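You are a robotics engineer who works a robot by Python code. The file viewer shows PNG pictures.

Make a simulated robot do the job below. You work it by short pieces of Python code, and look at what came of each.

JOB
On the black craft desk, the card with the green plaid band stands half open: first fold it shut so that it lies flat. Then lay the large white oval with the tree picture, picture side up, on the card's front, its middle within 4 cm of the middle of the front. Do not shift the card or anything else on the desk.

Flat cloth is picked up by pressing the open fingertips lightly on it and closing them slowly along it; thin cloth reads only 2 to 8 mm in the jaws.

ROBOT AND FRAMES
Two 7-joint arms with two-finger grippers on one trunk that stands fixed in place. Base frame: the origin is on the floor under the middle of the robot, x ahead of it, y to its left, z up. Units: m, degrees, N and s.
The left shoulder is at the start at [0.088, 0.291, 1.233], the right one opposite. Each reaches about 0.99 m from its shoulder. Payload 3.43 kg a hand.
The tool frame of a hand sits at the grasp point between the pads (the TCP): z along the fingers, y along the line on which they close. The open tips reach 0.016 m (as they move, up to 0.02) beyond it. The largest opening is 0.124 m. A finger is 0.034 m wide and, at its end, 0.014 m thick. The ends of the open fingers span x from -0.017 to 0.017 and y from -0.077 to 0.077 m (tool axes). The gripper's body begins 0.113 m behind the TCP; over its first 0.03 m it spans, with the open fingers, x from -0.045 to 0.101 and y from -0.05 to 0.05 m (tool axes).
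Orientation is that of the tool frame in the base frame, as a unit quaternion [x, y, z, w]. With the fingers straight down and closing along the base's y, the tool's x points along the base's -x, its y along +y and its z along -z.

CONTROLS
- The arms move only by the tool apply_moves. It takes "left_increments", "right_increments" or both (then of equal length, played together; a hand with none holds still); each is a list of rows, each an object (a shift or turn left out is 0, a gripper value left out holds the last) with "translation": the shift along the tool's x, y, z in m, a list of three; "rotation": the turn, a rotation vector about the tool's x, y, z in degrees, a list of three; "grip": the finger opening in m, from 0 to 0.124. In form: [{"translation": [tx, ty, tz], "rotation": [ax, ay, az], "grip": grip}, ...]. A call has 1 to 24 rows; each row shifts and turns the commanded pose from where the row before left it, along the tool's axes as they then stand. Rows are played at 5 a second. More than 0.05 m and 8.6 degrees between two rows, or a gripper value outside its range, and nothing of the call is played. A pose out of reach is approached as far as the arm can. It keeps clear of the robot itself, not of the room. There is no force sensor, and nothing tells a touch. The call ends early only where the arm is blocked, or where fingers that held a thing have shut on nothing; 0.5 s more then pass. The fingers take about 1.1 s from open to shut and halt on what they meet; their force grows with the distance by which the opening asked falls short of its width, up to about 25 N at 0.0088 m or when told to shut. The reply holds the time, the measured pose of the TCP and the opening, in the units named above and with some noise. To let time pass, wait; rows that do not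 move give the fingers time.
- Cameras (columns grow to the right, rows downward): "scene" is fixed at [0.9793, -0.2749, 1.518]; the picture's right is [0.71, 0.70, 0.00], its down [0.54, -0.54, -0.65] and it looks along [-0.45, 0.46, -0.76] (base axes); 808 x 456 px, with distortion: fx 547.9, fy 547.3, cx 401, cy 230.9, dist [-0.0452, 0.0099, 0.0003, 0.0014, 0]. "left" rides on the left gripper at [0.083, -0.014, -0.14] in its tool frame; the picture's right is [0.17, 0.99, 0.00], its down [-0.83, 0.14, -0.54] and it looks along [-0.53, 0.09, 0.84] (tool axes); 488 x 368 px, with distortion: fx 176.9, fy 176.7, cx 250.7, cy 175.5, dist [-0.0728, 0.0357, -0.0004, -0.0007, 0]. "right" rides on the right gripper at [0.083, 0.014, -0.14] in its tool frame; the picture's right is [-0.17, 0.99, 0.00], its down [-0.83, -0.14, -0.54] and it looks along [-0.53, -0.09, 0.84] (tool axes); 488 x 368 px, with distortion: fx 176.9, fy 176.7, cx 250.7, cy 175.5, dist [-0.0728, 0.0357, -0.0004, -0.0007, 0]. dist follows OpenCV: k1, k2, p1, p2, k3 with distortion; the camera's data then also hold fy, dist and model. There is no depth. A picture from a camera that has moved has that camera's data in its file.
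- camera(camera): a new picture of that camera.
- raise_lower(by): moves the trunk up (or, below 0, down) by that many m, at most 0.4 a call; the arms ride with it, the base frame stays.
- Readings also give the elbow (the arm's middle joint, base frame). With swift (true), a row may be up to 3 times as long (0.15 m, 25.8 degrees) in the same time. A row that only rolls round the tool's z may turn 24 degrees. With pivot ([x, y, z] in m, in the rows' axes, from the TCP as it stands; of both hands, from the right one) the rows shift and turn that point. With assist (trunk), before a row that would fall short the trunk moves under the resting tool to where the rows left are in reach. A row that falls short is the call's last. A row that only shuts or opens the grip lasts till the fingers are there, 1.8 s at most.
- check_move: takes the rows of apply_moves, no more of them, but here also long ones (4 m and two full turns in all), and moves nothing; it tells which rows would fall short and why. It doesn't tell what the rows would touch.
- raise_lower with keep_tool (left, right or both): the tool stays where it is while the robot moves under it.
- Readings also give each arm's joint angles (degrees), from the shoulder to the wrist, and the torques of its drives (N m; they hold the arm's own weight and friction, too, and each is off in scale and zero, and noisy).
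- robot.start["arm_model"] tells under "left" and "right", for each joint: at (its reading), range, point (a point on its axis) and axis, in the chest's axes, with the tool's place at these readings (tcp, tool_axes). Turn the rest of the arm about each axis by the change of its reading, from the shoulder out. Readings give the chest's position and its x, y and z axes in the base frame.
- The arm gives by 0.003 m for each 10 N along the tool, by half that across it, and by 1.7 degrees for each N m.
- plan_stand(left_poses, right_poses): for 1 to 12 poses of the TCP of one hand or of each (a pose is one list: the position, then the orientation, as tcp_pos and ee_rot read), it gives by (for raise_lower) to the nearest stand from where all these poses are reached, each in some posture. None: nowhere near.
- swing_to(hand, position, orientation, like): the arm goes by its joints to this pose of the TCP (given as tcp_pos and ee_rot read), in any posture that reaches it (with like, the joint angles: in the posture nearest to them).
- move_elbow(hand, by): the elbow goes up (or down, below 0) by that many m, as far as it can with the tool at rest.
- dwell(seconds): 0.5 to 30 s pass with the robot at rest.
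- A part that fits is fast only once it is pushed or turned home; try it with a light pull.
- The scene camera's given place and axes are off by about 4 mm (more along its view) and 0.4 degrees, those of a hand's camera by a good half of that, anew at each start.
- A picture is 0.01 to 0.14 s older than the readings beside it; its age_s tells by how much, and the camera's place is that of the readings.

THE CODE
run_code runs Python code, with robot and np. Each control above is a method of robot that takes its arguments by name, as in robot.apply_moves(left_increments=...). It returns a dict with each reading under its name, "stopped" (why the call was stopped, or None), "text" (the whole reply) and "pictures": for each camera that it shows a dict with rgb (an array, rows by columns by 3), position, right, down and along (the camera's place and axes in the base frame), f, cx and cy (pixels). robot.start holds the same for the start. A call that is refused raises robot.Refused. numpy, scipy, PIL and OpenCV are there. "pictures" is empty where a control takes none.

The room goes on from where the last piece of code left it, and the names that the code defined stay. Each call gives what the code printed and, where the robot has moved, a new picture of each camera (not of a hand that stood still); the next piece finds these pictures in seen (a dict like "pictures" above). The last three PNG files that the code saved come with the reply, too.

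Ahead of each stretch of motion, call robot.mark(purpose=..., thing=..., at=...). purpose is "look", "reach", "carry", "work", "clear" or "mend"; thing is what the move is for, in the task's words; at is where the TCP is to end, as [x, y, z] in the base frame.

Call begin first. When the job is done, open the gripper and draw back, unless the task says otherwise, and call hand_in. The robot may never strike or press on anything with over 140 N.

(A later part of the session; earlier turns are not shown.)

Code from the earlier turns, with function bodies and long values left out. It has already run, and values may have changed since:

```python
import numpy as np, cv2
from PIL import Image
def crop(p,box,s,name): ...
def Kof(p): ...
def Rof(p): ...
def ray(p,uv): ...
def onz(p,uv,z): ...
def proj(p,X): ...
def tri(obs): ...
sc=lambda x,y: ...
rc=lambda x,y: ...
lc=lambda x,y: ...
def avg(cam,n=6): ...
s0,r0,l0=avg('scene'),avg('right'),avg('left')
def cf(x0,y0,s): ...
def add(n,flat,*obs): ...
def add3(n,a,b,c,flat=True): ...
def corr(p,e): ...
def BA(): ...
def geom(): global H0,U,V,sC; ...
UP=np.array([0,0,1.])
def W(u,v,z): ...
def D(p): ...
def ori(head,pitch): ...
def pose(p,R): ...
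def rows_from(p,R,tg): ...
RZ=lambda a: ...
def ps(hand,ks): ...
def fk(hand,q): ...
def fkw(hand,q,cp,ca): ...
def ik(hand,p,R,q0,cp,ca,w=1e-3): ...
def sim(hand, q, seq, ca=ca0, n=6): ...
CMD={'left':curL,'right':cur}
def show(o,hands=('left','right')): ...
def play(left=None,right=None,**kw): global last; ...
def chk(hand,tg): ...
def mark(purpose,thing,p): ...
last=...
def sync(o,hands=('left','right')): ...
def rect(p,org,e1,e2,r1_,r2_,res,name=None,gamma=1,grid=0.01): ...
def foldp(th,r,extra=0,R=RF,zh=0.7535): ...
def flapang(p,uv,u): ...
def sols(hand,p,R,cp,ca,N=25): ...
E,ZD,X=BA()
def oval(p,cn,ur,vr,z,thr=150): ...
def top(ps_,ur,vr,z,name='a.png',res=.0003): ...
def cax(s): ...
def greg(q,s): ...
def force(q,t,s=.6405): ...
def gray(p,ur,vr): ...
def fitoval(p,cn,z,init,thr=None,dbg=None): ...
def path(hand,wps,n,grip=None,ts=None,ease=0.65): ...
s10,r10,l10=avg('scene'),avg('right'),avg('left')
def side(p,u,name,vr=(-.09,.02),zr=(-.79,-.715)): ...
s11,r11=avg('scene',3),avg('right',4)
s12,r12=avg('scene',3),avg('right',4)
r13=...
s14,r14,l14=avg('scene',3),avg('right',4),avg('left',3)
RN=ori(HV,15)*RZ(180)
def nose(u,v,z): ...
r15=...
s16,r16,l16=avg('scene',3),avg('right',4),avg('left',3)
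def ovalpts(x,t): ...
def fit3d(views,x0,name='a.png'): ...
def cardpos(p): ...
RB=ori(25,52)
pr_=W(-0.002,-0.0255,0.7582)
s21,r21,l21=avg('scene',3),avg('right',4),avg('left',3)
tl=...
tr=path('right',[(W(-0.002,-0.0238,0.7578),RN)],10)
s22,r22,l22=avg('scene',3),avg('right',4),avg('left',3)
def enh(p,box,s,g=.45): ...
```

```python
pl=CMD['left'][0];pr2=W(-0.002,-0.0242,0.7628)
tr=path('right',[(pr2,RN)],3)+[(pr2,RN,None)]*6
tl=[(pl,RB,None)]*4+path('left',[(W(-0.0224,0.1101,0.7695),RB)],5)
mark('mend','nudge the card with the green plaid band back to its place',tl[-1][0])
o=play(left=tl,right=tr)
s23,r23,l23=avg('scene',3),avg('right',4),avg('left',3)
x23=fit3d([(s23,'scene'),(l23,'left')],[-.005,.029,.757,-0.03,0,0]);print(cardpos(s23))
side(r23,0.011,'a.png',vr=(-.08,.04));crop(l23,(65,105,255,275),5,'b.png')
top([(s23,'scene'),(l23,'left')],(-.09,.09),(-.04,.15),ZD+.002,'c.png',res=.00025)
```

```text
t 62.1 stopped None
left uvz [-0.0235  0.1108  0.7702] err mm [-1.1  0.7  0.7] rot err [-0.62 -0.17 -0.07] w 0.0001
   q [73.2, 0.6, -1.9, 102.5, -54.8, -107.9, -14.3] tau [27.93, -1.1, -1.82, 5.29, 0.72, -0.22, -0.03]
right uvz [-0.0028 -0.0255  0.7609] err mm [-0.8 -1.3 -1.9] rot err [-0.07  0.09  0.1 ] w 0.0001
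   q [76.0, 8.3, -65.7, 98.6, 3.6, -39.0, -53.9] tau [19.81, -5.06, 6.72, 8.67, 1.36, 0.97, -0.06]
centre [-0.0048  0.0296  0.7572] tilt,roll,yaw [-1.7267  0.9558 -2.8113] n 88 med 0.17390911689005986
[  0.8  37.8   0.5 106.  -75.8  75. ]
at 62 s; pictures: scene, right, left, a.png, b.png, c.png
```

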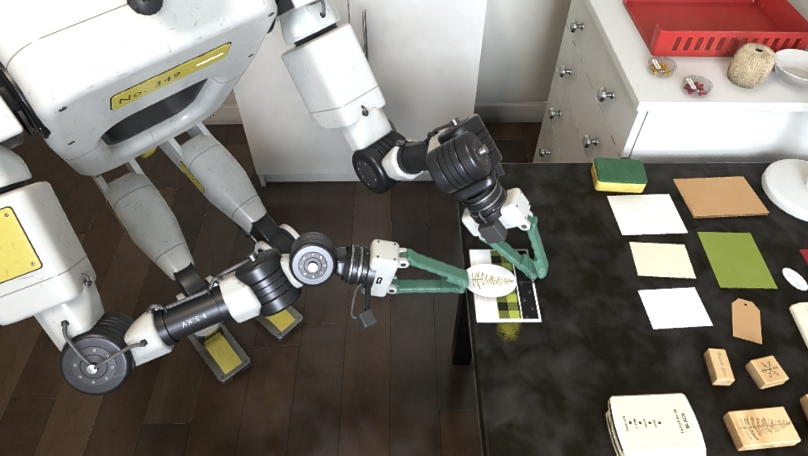

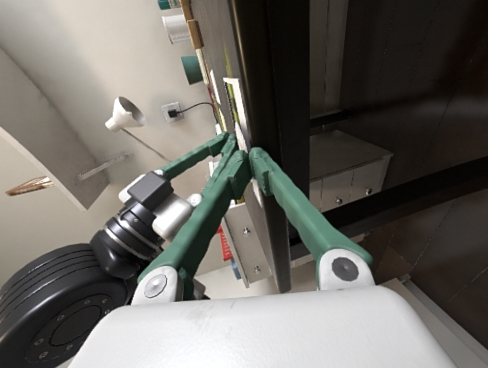

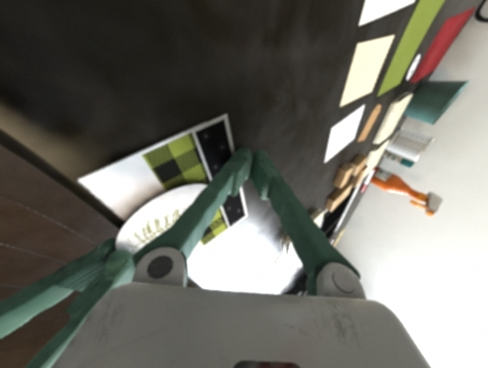

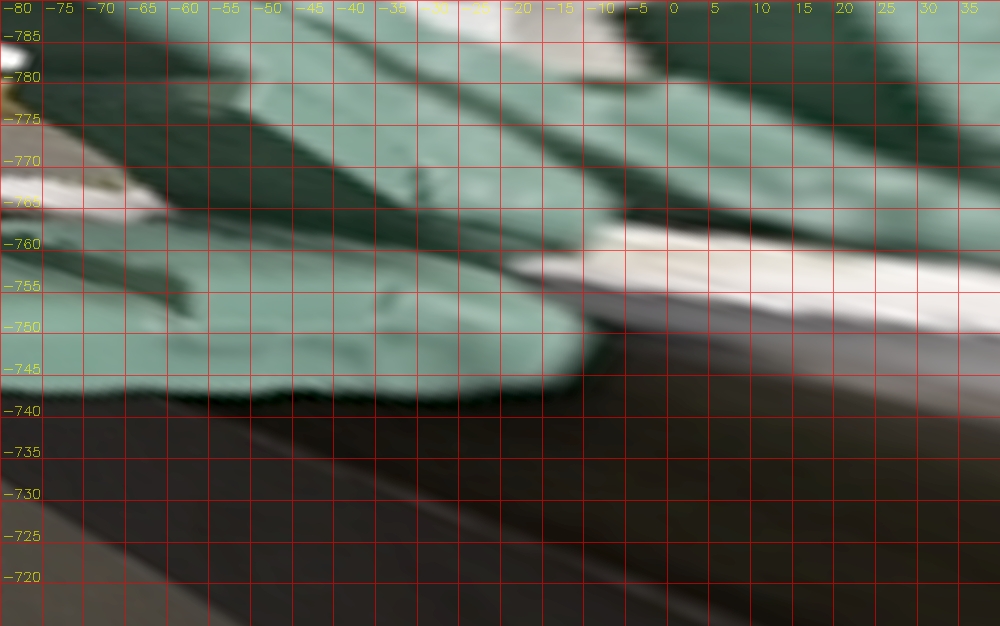

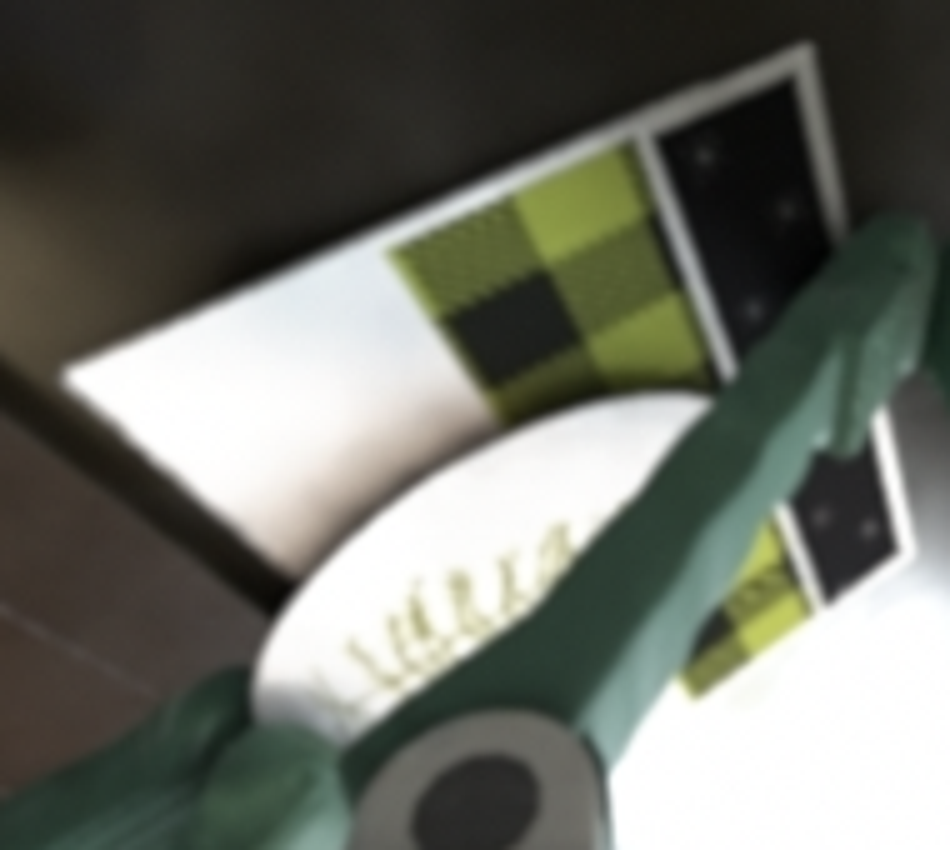

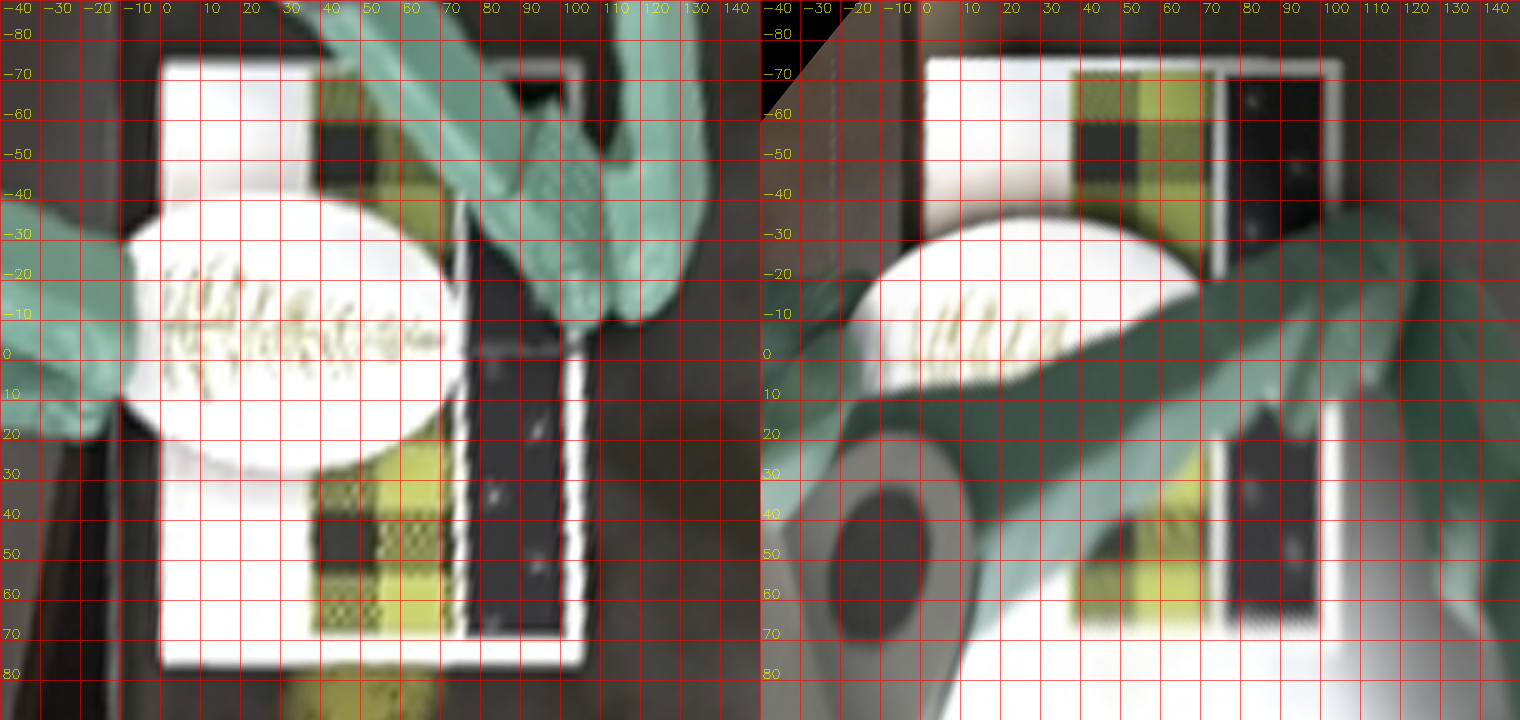

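```python
wp=[(W(-0.002,-0.0242,0.7700),RN),(W(-0.002,-0.021,0.7730),RN),(W(-0.0015,-0.0115,0.7732),RN)]
tr=path('right',wp,9)
if chk('right',tr):
    mark('work','push the large white oval to the middle of the card front',tr[-1][0])
    o=play(right=tr)
    s24,r24,l24=avg('scene',3),avg('right',4),avg('left',3)
    x24=fit3d([(s24,'scene'),(l24,'left')],[-.004,.042,.761,-0.16,0,-.05]);print(cardpos(s24))
    side(r24,0.011,'a.png',vr=(-.06,.06));crop(l24,(65,105,255,275),5,'b.png')
    top([(s24,'scene'),(l24,'left')],(-.09,.09),(-.04,.15),ZD+.002,'c.png',res=.00025)
```

```text
every row is in reach
t 64.0 stopped None
right uvz [-0.0022 -0.0128  0.7729] err mm [-0.7 -1.3 -0.3] rot err [-0.05  0.03  0.01] w 0.0001
   q [77.4, 6.8, -64.7, 97.2, 1.9, -39.6, -52.9] tau [20.54, -5.86, 7.46, 8.94, 1.37, 0.83, 0.0]
centre [-0.0043  0.0404  0.7621] tilt,roll,yaw [-10.4494   1.9827  -1.3537] n 105 med 0.18449014484975254
[  0.3  36.2  -0.3 105.  -76.2  74.8]
at 64 s; pictures: scene, right, a.png, b.png, c.png
```

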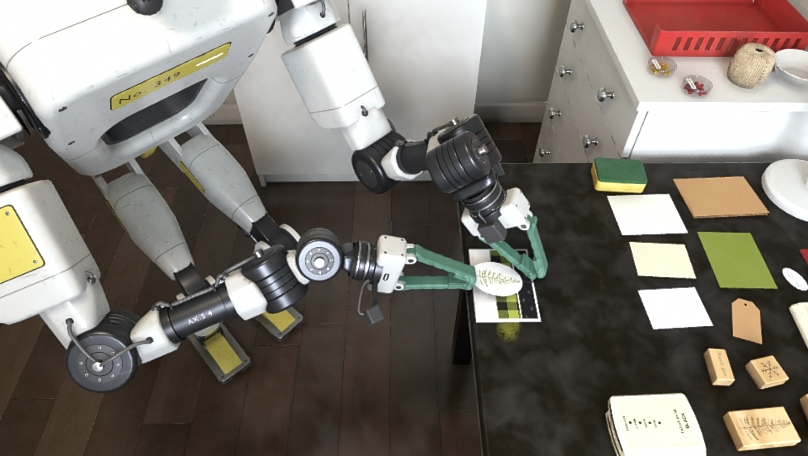

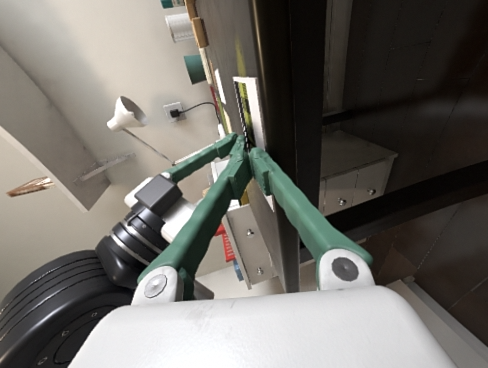

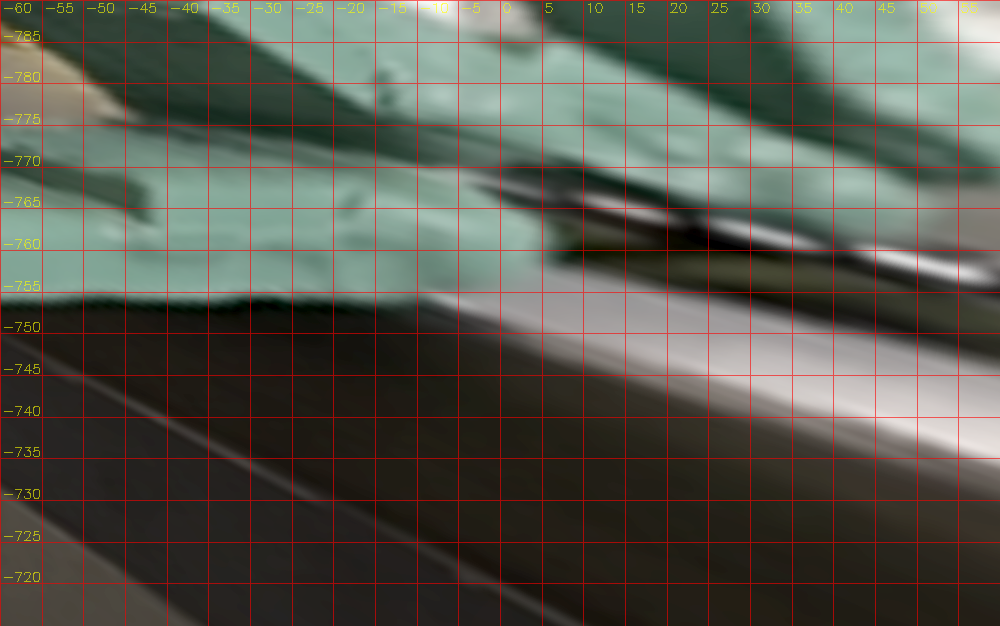

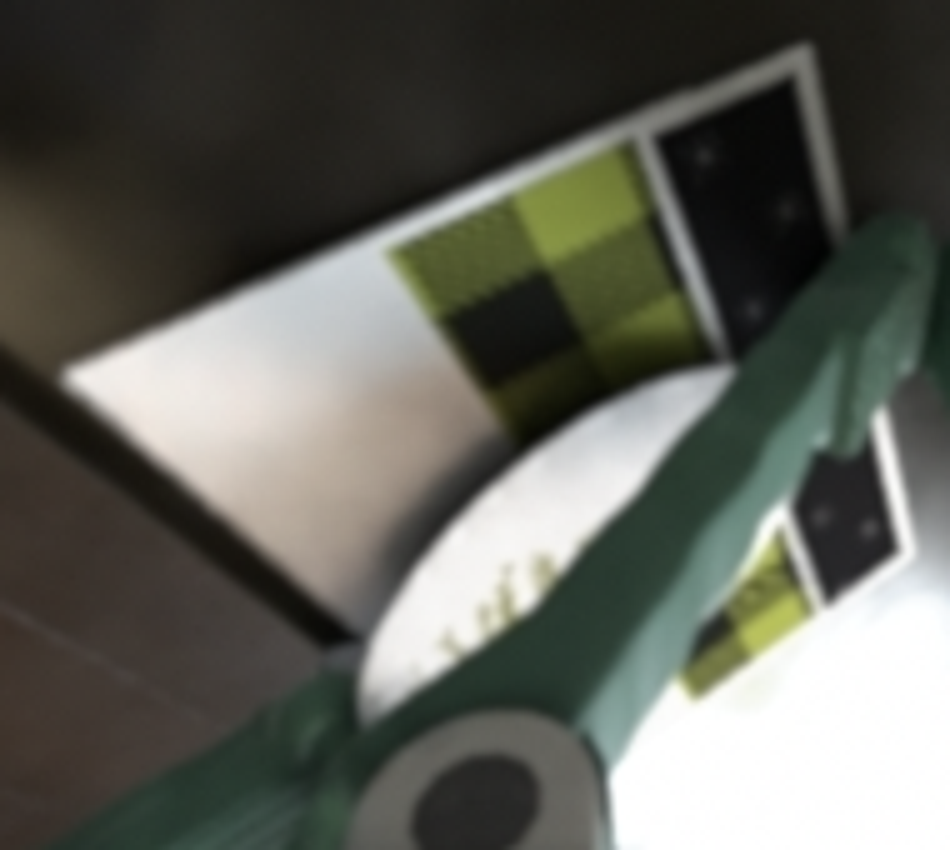

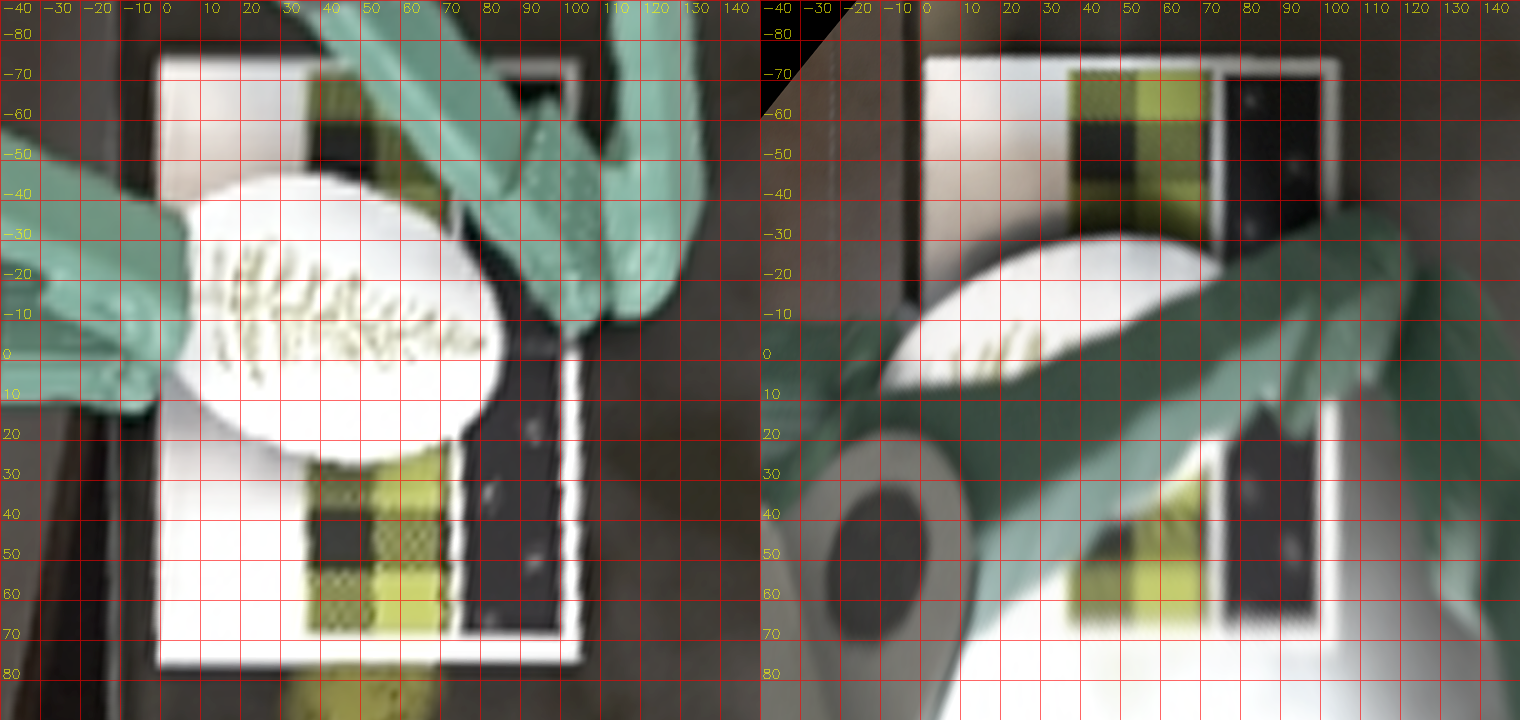

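```python
tr=path('right',[(W(-0.0015,-0.027,0.7712),RN)],5)
mark('clear','large white oval with the tree picture',tr[-1][0])
o=play(right=tr)
s25,r25,l25=avg('scene',3),avg('right',4),avg('left',3)
x25=fit3d([(s25,'scene'),(l25,'left')],[-.004,.036,.758,-0.05,0,-.03]);print(cardpos(s25))
side(r25,0.011,'a.png',vr=(-.06,.06));crop(l25,(65,105,255,275),5,'b.png')
top([(s25,'scene'),(l25,'left')],(-.09,.09),(-.04,.15),ZD+.002,'c.png',res=.00025)
```

```text
t 65.3 stopped None
right uvz [-0.0026 -0.0282  0.7708] err mm [-1.1 -1.2 -0.4] rot err [-0.07  0.09  0.1 ] w 0.0001
   q [76.2, 8.6, -65.1, 100.1, 2.9, -40.3, -53.6] tau [19.33, -4.88, 7.03, 8.61, 1.35, 1.1, -0.14]
centre [-0.005   0.0259  0.7612] tilt,roll,yaw [-9.1521  2.0349 -2.0158] n 103 med 0.16297256194859455
[  0.   36.5  -0.5 105.  -76.2  74.8]
at 65 s; pictures: scene, right, a.png, b.png, c.png
```

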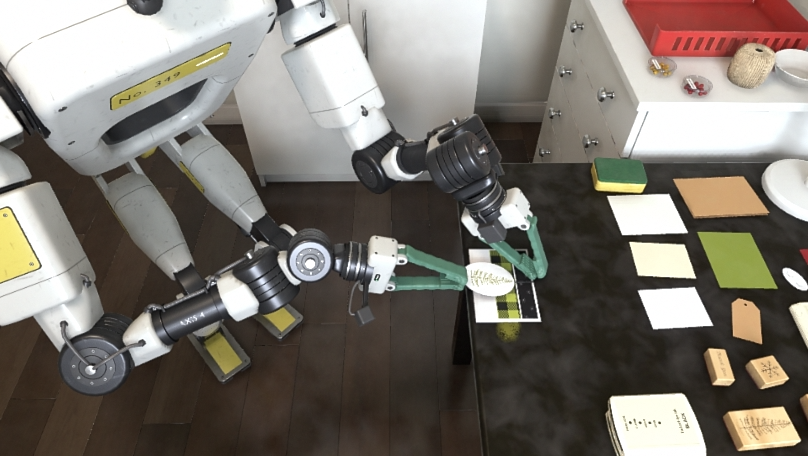

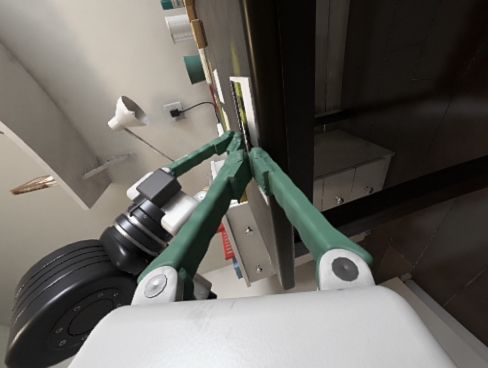

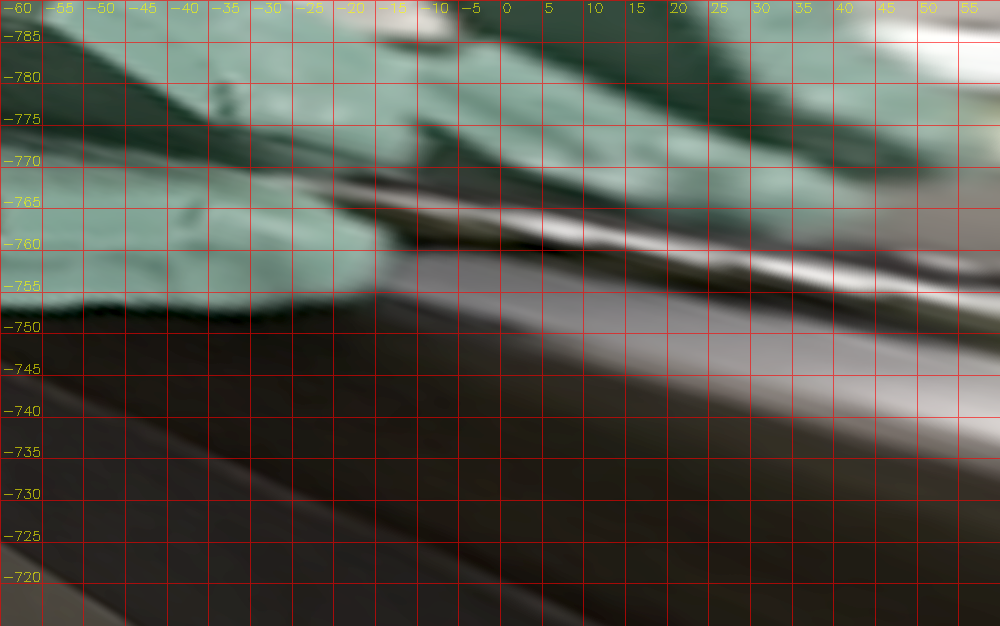

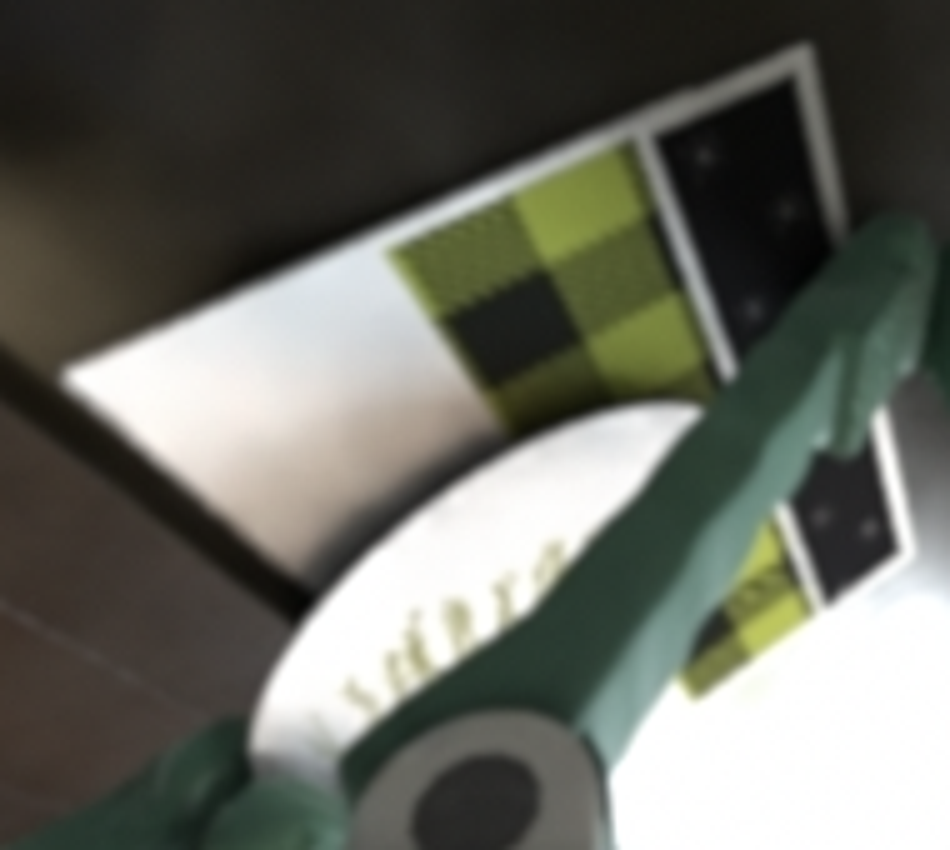

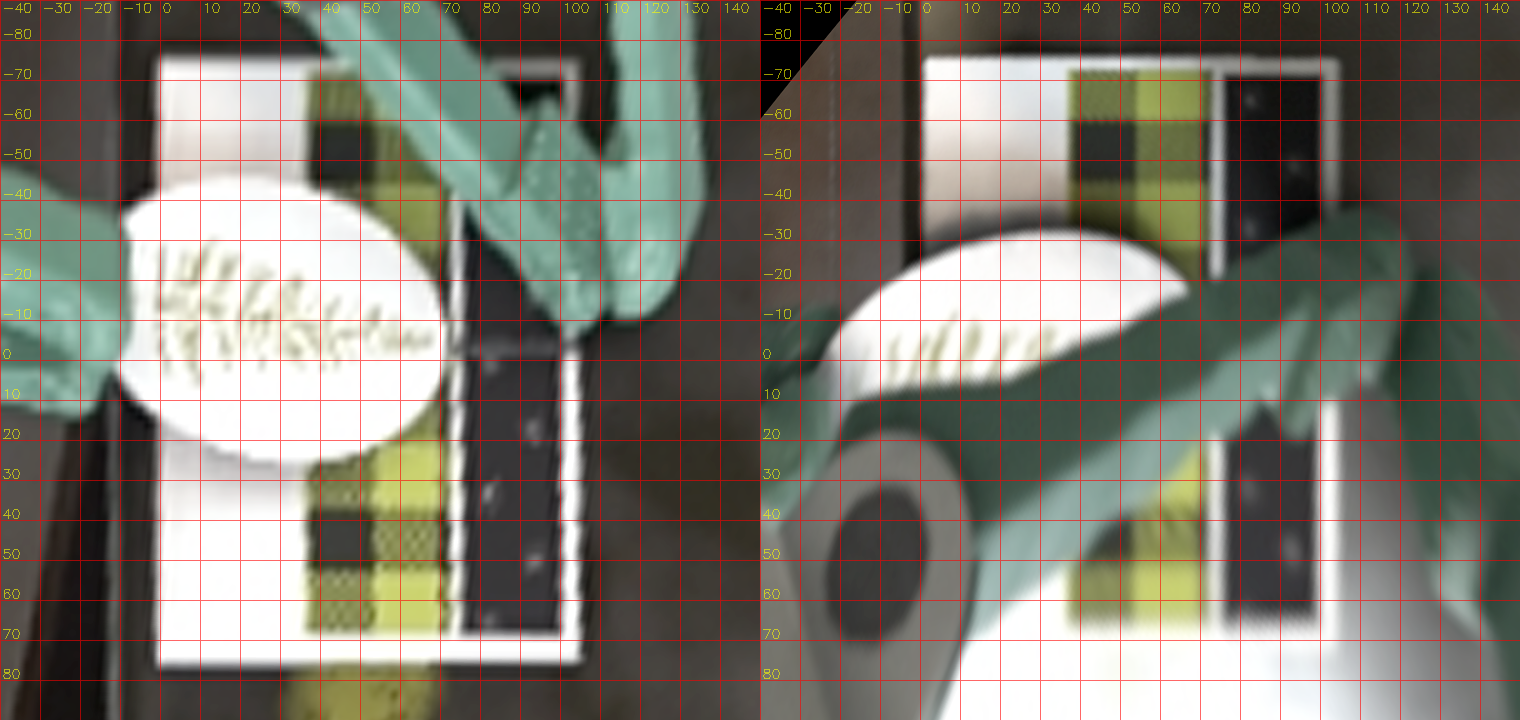

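```python
pd=W(-0.0015,-0.0250,0.7595)
tr=path('right',[(W(-0.0015,-0.0250,0.768),RN),(pd,RN)],5)+[(pd,RN,0.03)]
mark('mend','large white oval with the tree picture',pd)
o=play(right=tr)
s26,r26,l26=avg('scene',3),avg('right',4),avg('left',3)
x26=fit3d([(s26,'scene'),(l26,'left')],[-.004,.029,.756,0.0,0,-.03]);print(cardpos(s26))
side(r26,0.011,'a.png',vr=(-.06,.06));crop(l26,(65,105,255,275),5,'b.png')
top([(s26,'scene'),(l26,'left')],(-.09,.09),(-.04,.15),ZD+.002,'c.png',res=.00025)
```

```text
t 67.2 stopped None
right uvz [-0.0013 -0.0257  0.7581] err mm [ 0.2 -0.7 -1.4] rot err [-0.05  0.03  0.01] w 0.0302
   q [75.7, 8.4, -65.6, 98.3, 3.8, -38.5, -54.2] tau [20.11, -5.62, 7.26, 8.69, 1.36, 0.98, -0.05]
centre [-0.0044  0.0288  0.756 ] tilt,roll,yaw [-0.1907  0.6058 -1.8168] n 80 med 0.1494392627729035
[ -0.3  36.8  -0.5 105.  -76.5  74.8]
at 67 s; pictures: scene, right, a.png, b.png, c.png
```

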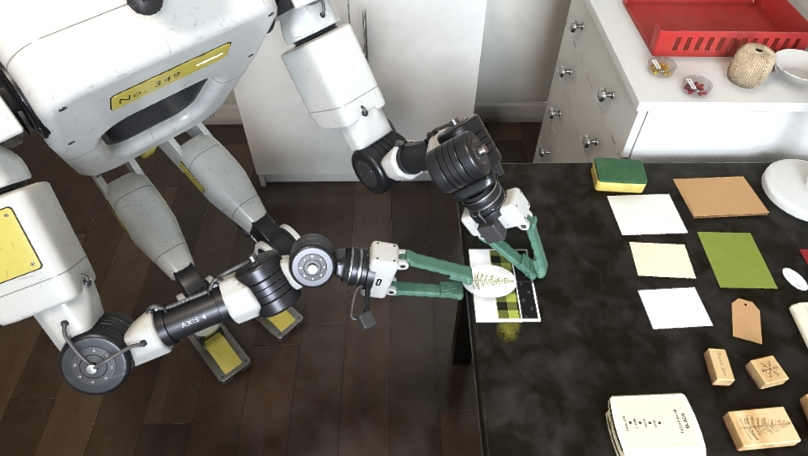

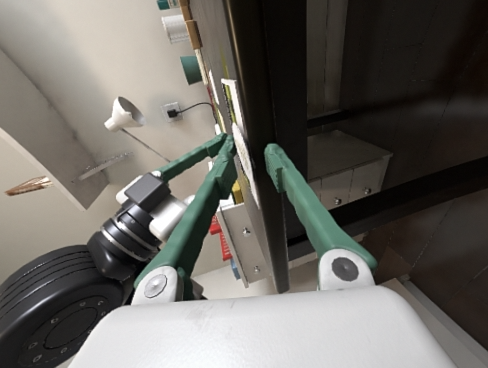

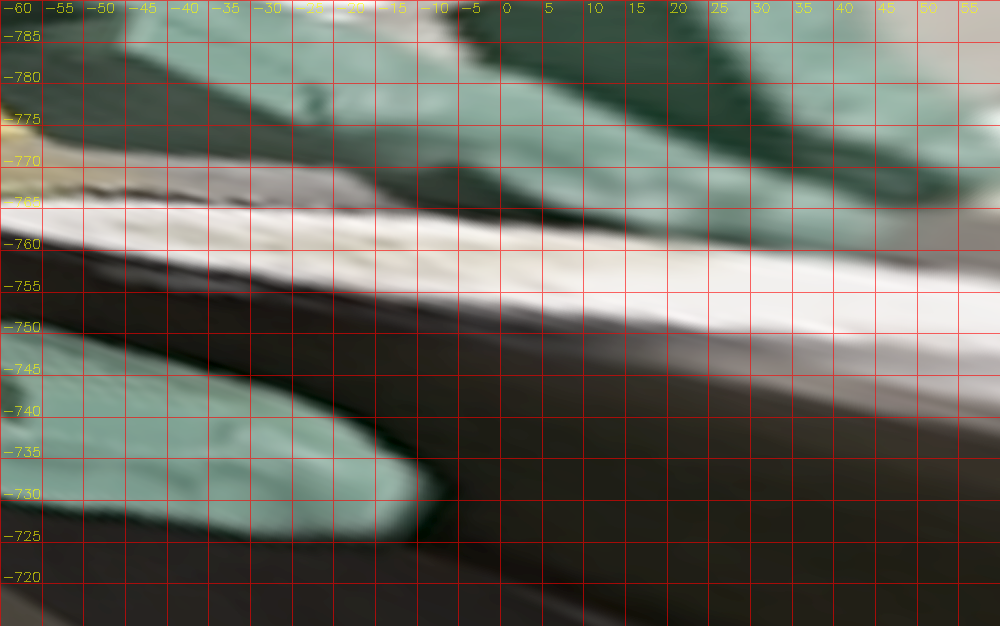

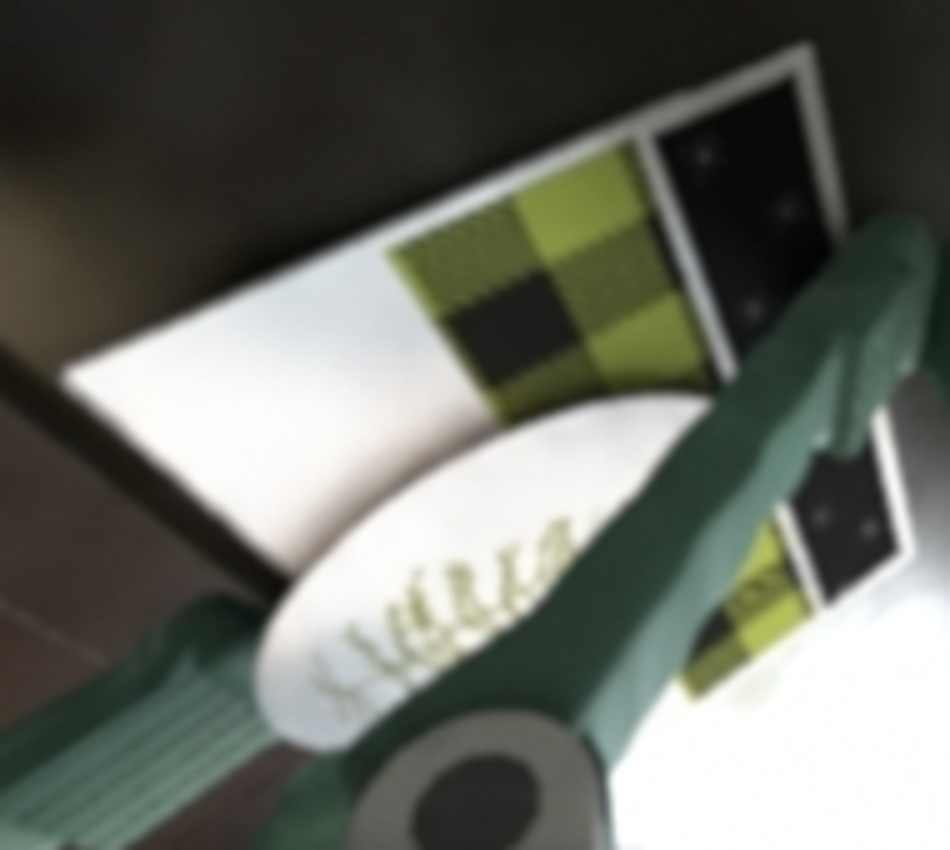

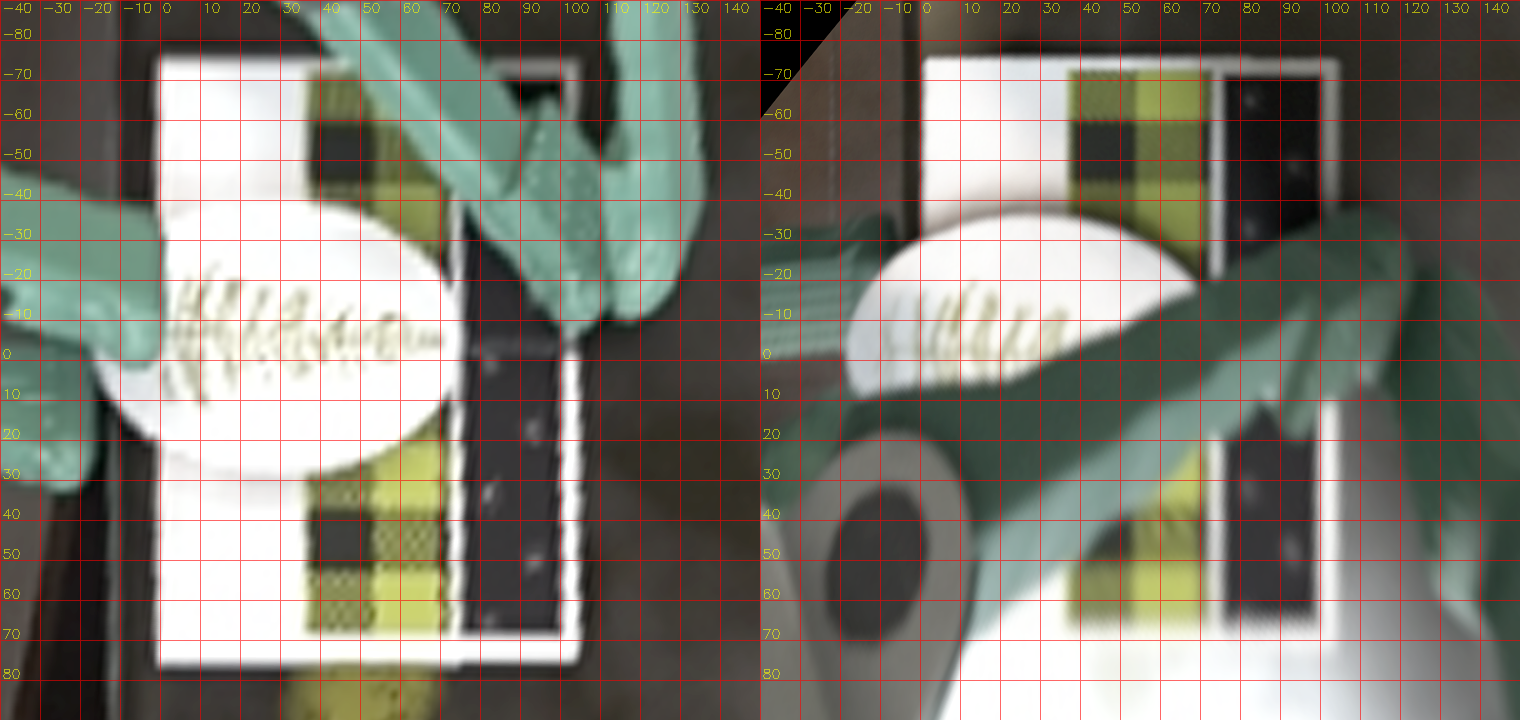

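```python
pl=CMD['left'][0];park=(W(-0.06,0.17,0.92),ori(15,36))
tl=path('left',[(pl+UP*0.02,RB),park],11,ts=[0,.22,1])
tl=[(p_,R_,0.124 if p_[2]>0.86 else None) for p_,R_,_ in tl]
tr=path('right',[(W(-0.0015,-0.065,0.7605),RN),(W(0.03,-0.15,0.79),RN)],11)
tr=[(p_,R_,0.124 if D(p_)[1]<-0.075 else None) for p_,R_,_ in tr]
t=robot.check_move(left_increments=rows_from(*CMD['left'],tl),right_increments=rows_from(*CMD['right'],tr))['text'];print(t)
if 'every row' in t:
    mark('clear','large white oval and card',tr[-1][0])
    o=play(left=tl,right=tr)
    s27,r27,l27=avg('scene',5),avg('right',5),avg('left',5)
    x27=fit3d([(s27,'scene'),(l27,'left')],[-.004,.029,.756,0.0,0,-.03]);print('start',cardpos(s0),'folded',cardpos(s10),'now',cardpos(s27))
    d=np.abs(s27['rgb'].astype(int)-s0['rgb']).clip(0,85).astype(np.uint8)*3;Image.fromarray(d).save('a.png')
    crop(r27,(160,80,270,240),6,'b.png')
    top([(s27,'scene'),(l27,'left')],(-.09,.09),(-.04,.13),ZD+.002,'c.png',res=.00025)
```

```text
every row is in reach
t 69.9 stopped None
left uvz [-0.0593  0.1674  0.9184] err mm [ 0.7 -2.6 -1.6] rot err [-0.28 -0.17 -0.06] w 0.1234
   q [79.7, -2.5, 14.2, 114.3, -55.5, -103.0, -40.9] tau [34.01, 1.86, -3.3, 6.28, 0.69, 1.0, 0.09]
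right uvz [ 0.0303 -0.1516  0.7893] err mm [ 0.3 -1.6 -0.7] rot err [-0.07  0.09  0.1 ] w 0.1241
   q [70.7, 25.9, -63.0, 122.5, 1.1, -45.1, -50.0] tau [17.03, 0.46, 6.98, 8.63, 1.37, 0.83, 0.01]
centre [-0.0051  0.0289  0.7556] tilt,roll,yaw [ 0.1903  0.2348 -1.6359] n 148 med 0.3167451932433357
start [ -0.5 104.8  -0.3 105.5 -90.   74.8] folded [ -0.7 104.8  -0.3 105.5 -75.8  75.3] now [ -0.3 105.   -0.7 105.  -77.2  73.8]
at 70 s; pictures: scene, right, left, a.png, b.png, c.png
```

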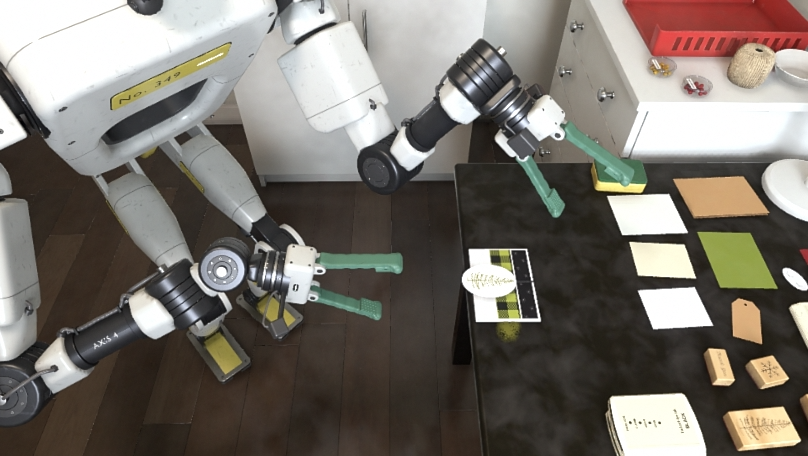

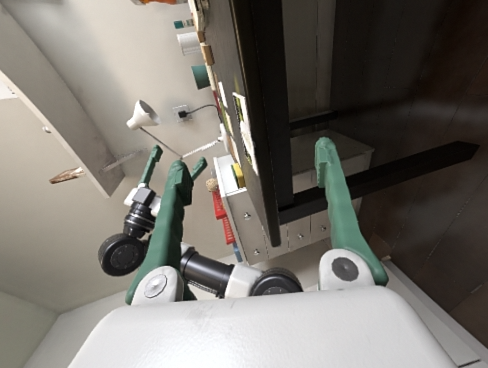

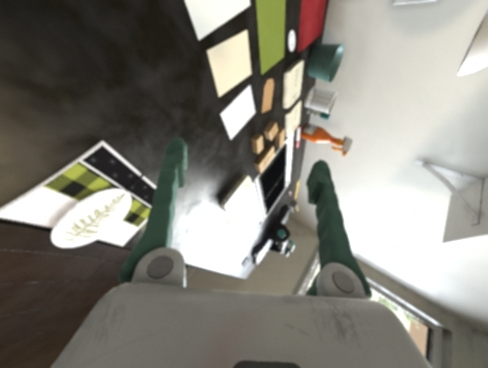

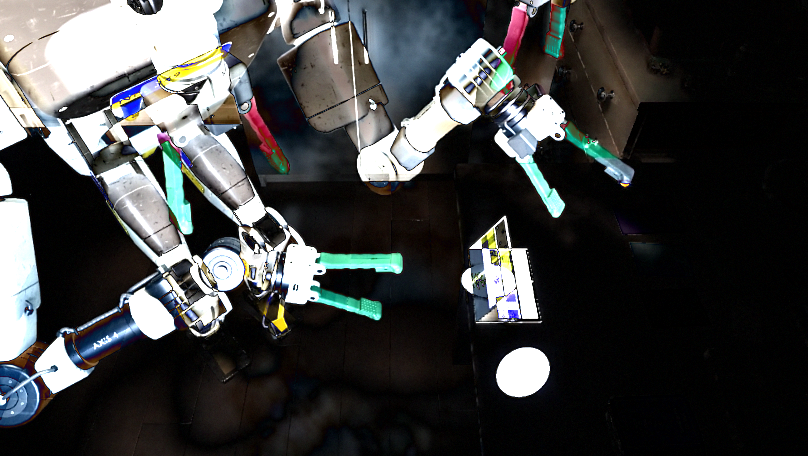

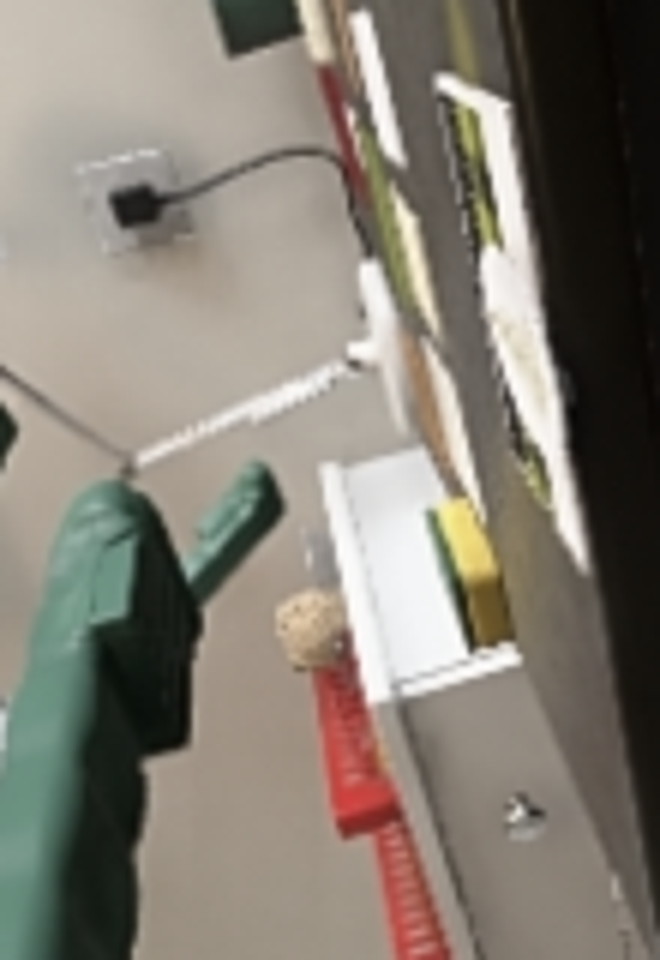

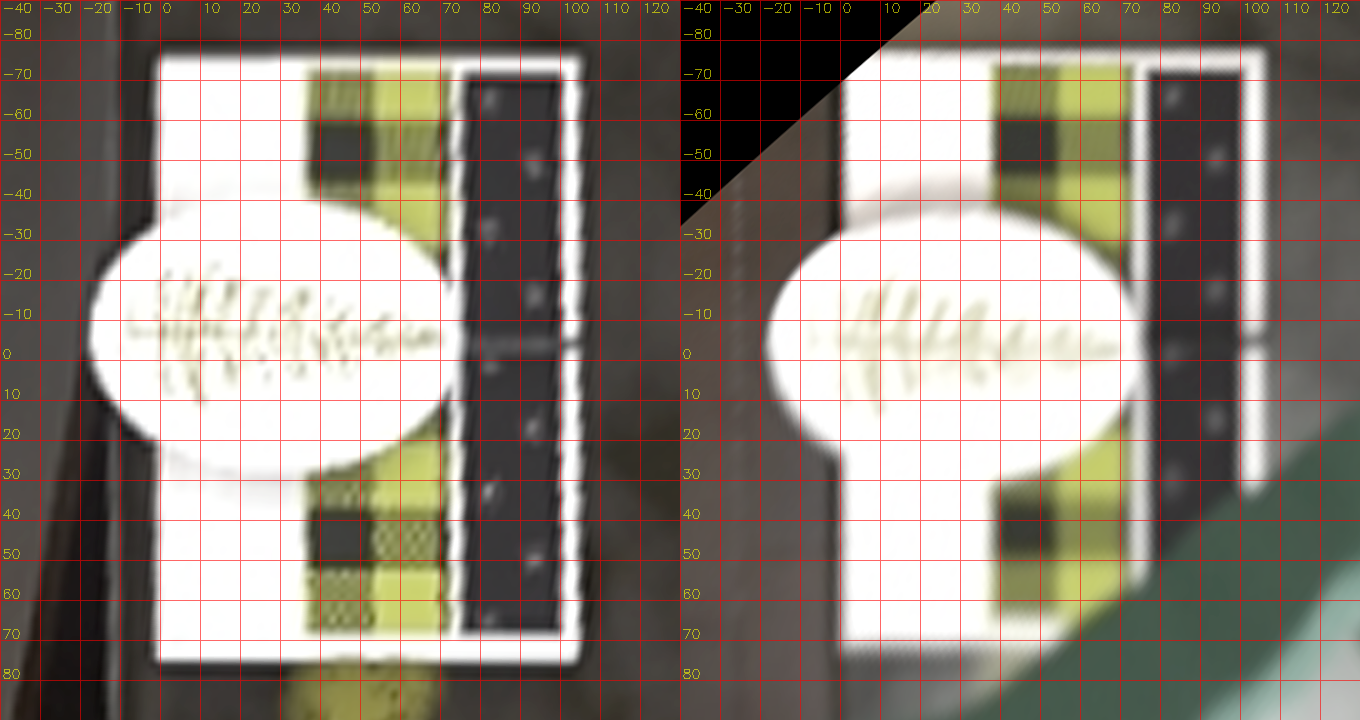

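Request:
hand_in()

```text
Handed in.
```

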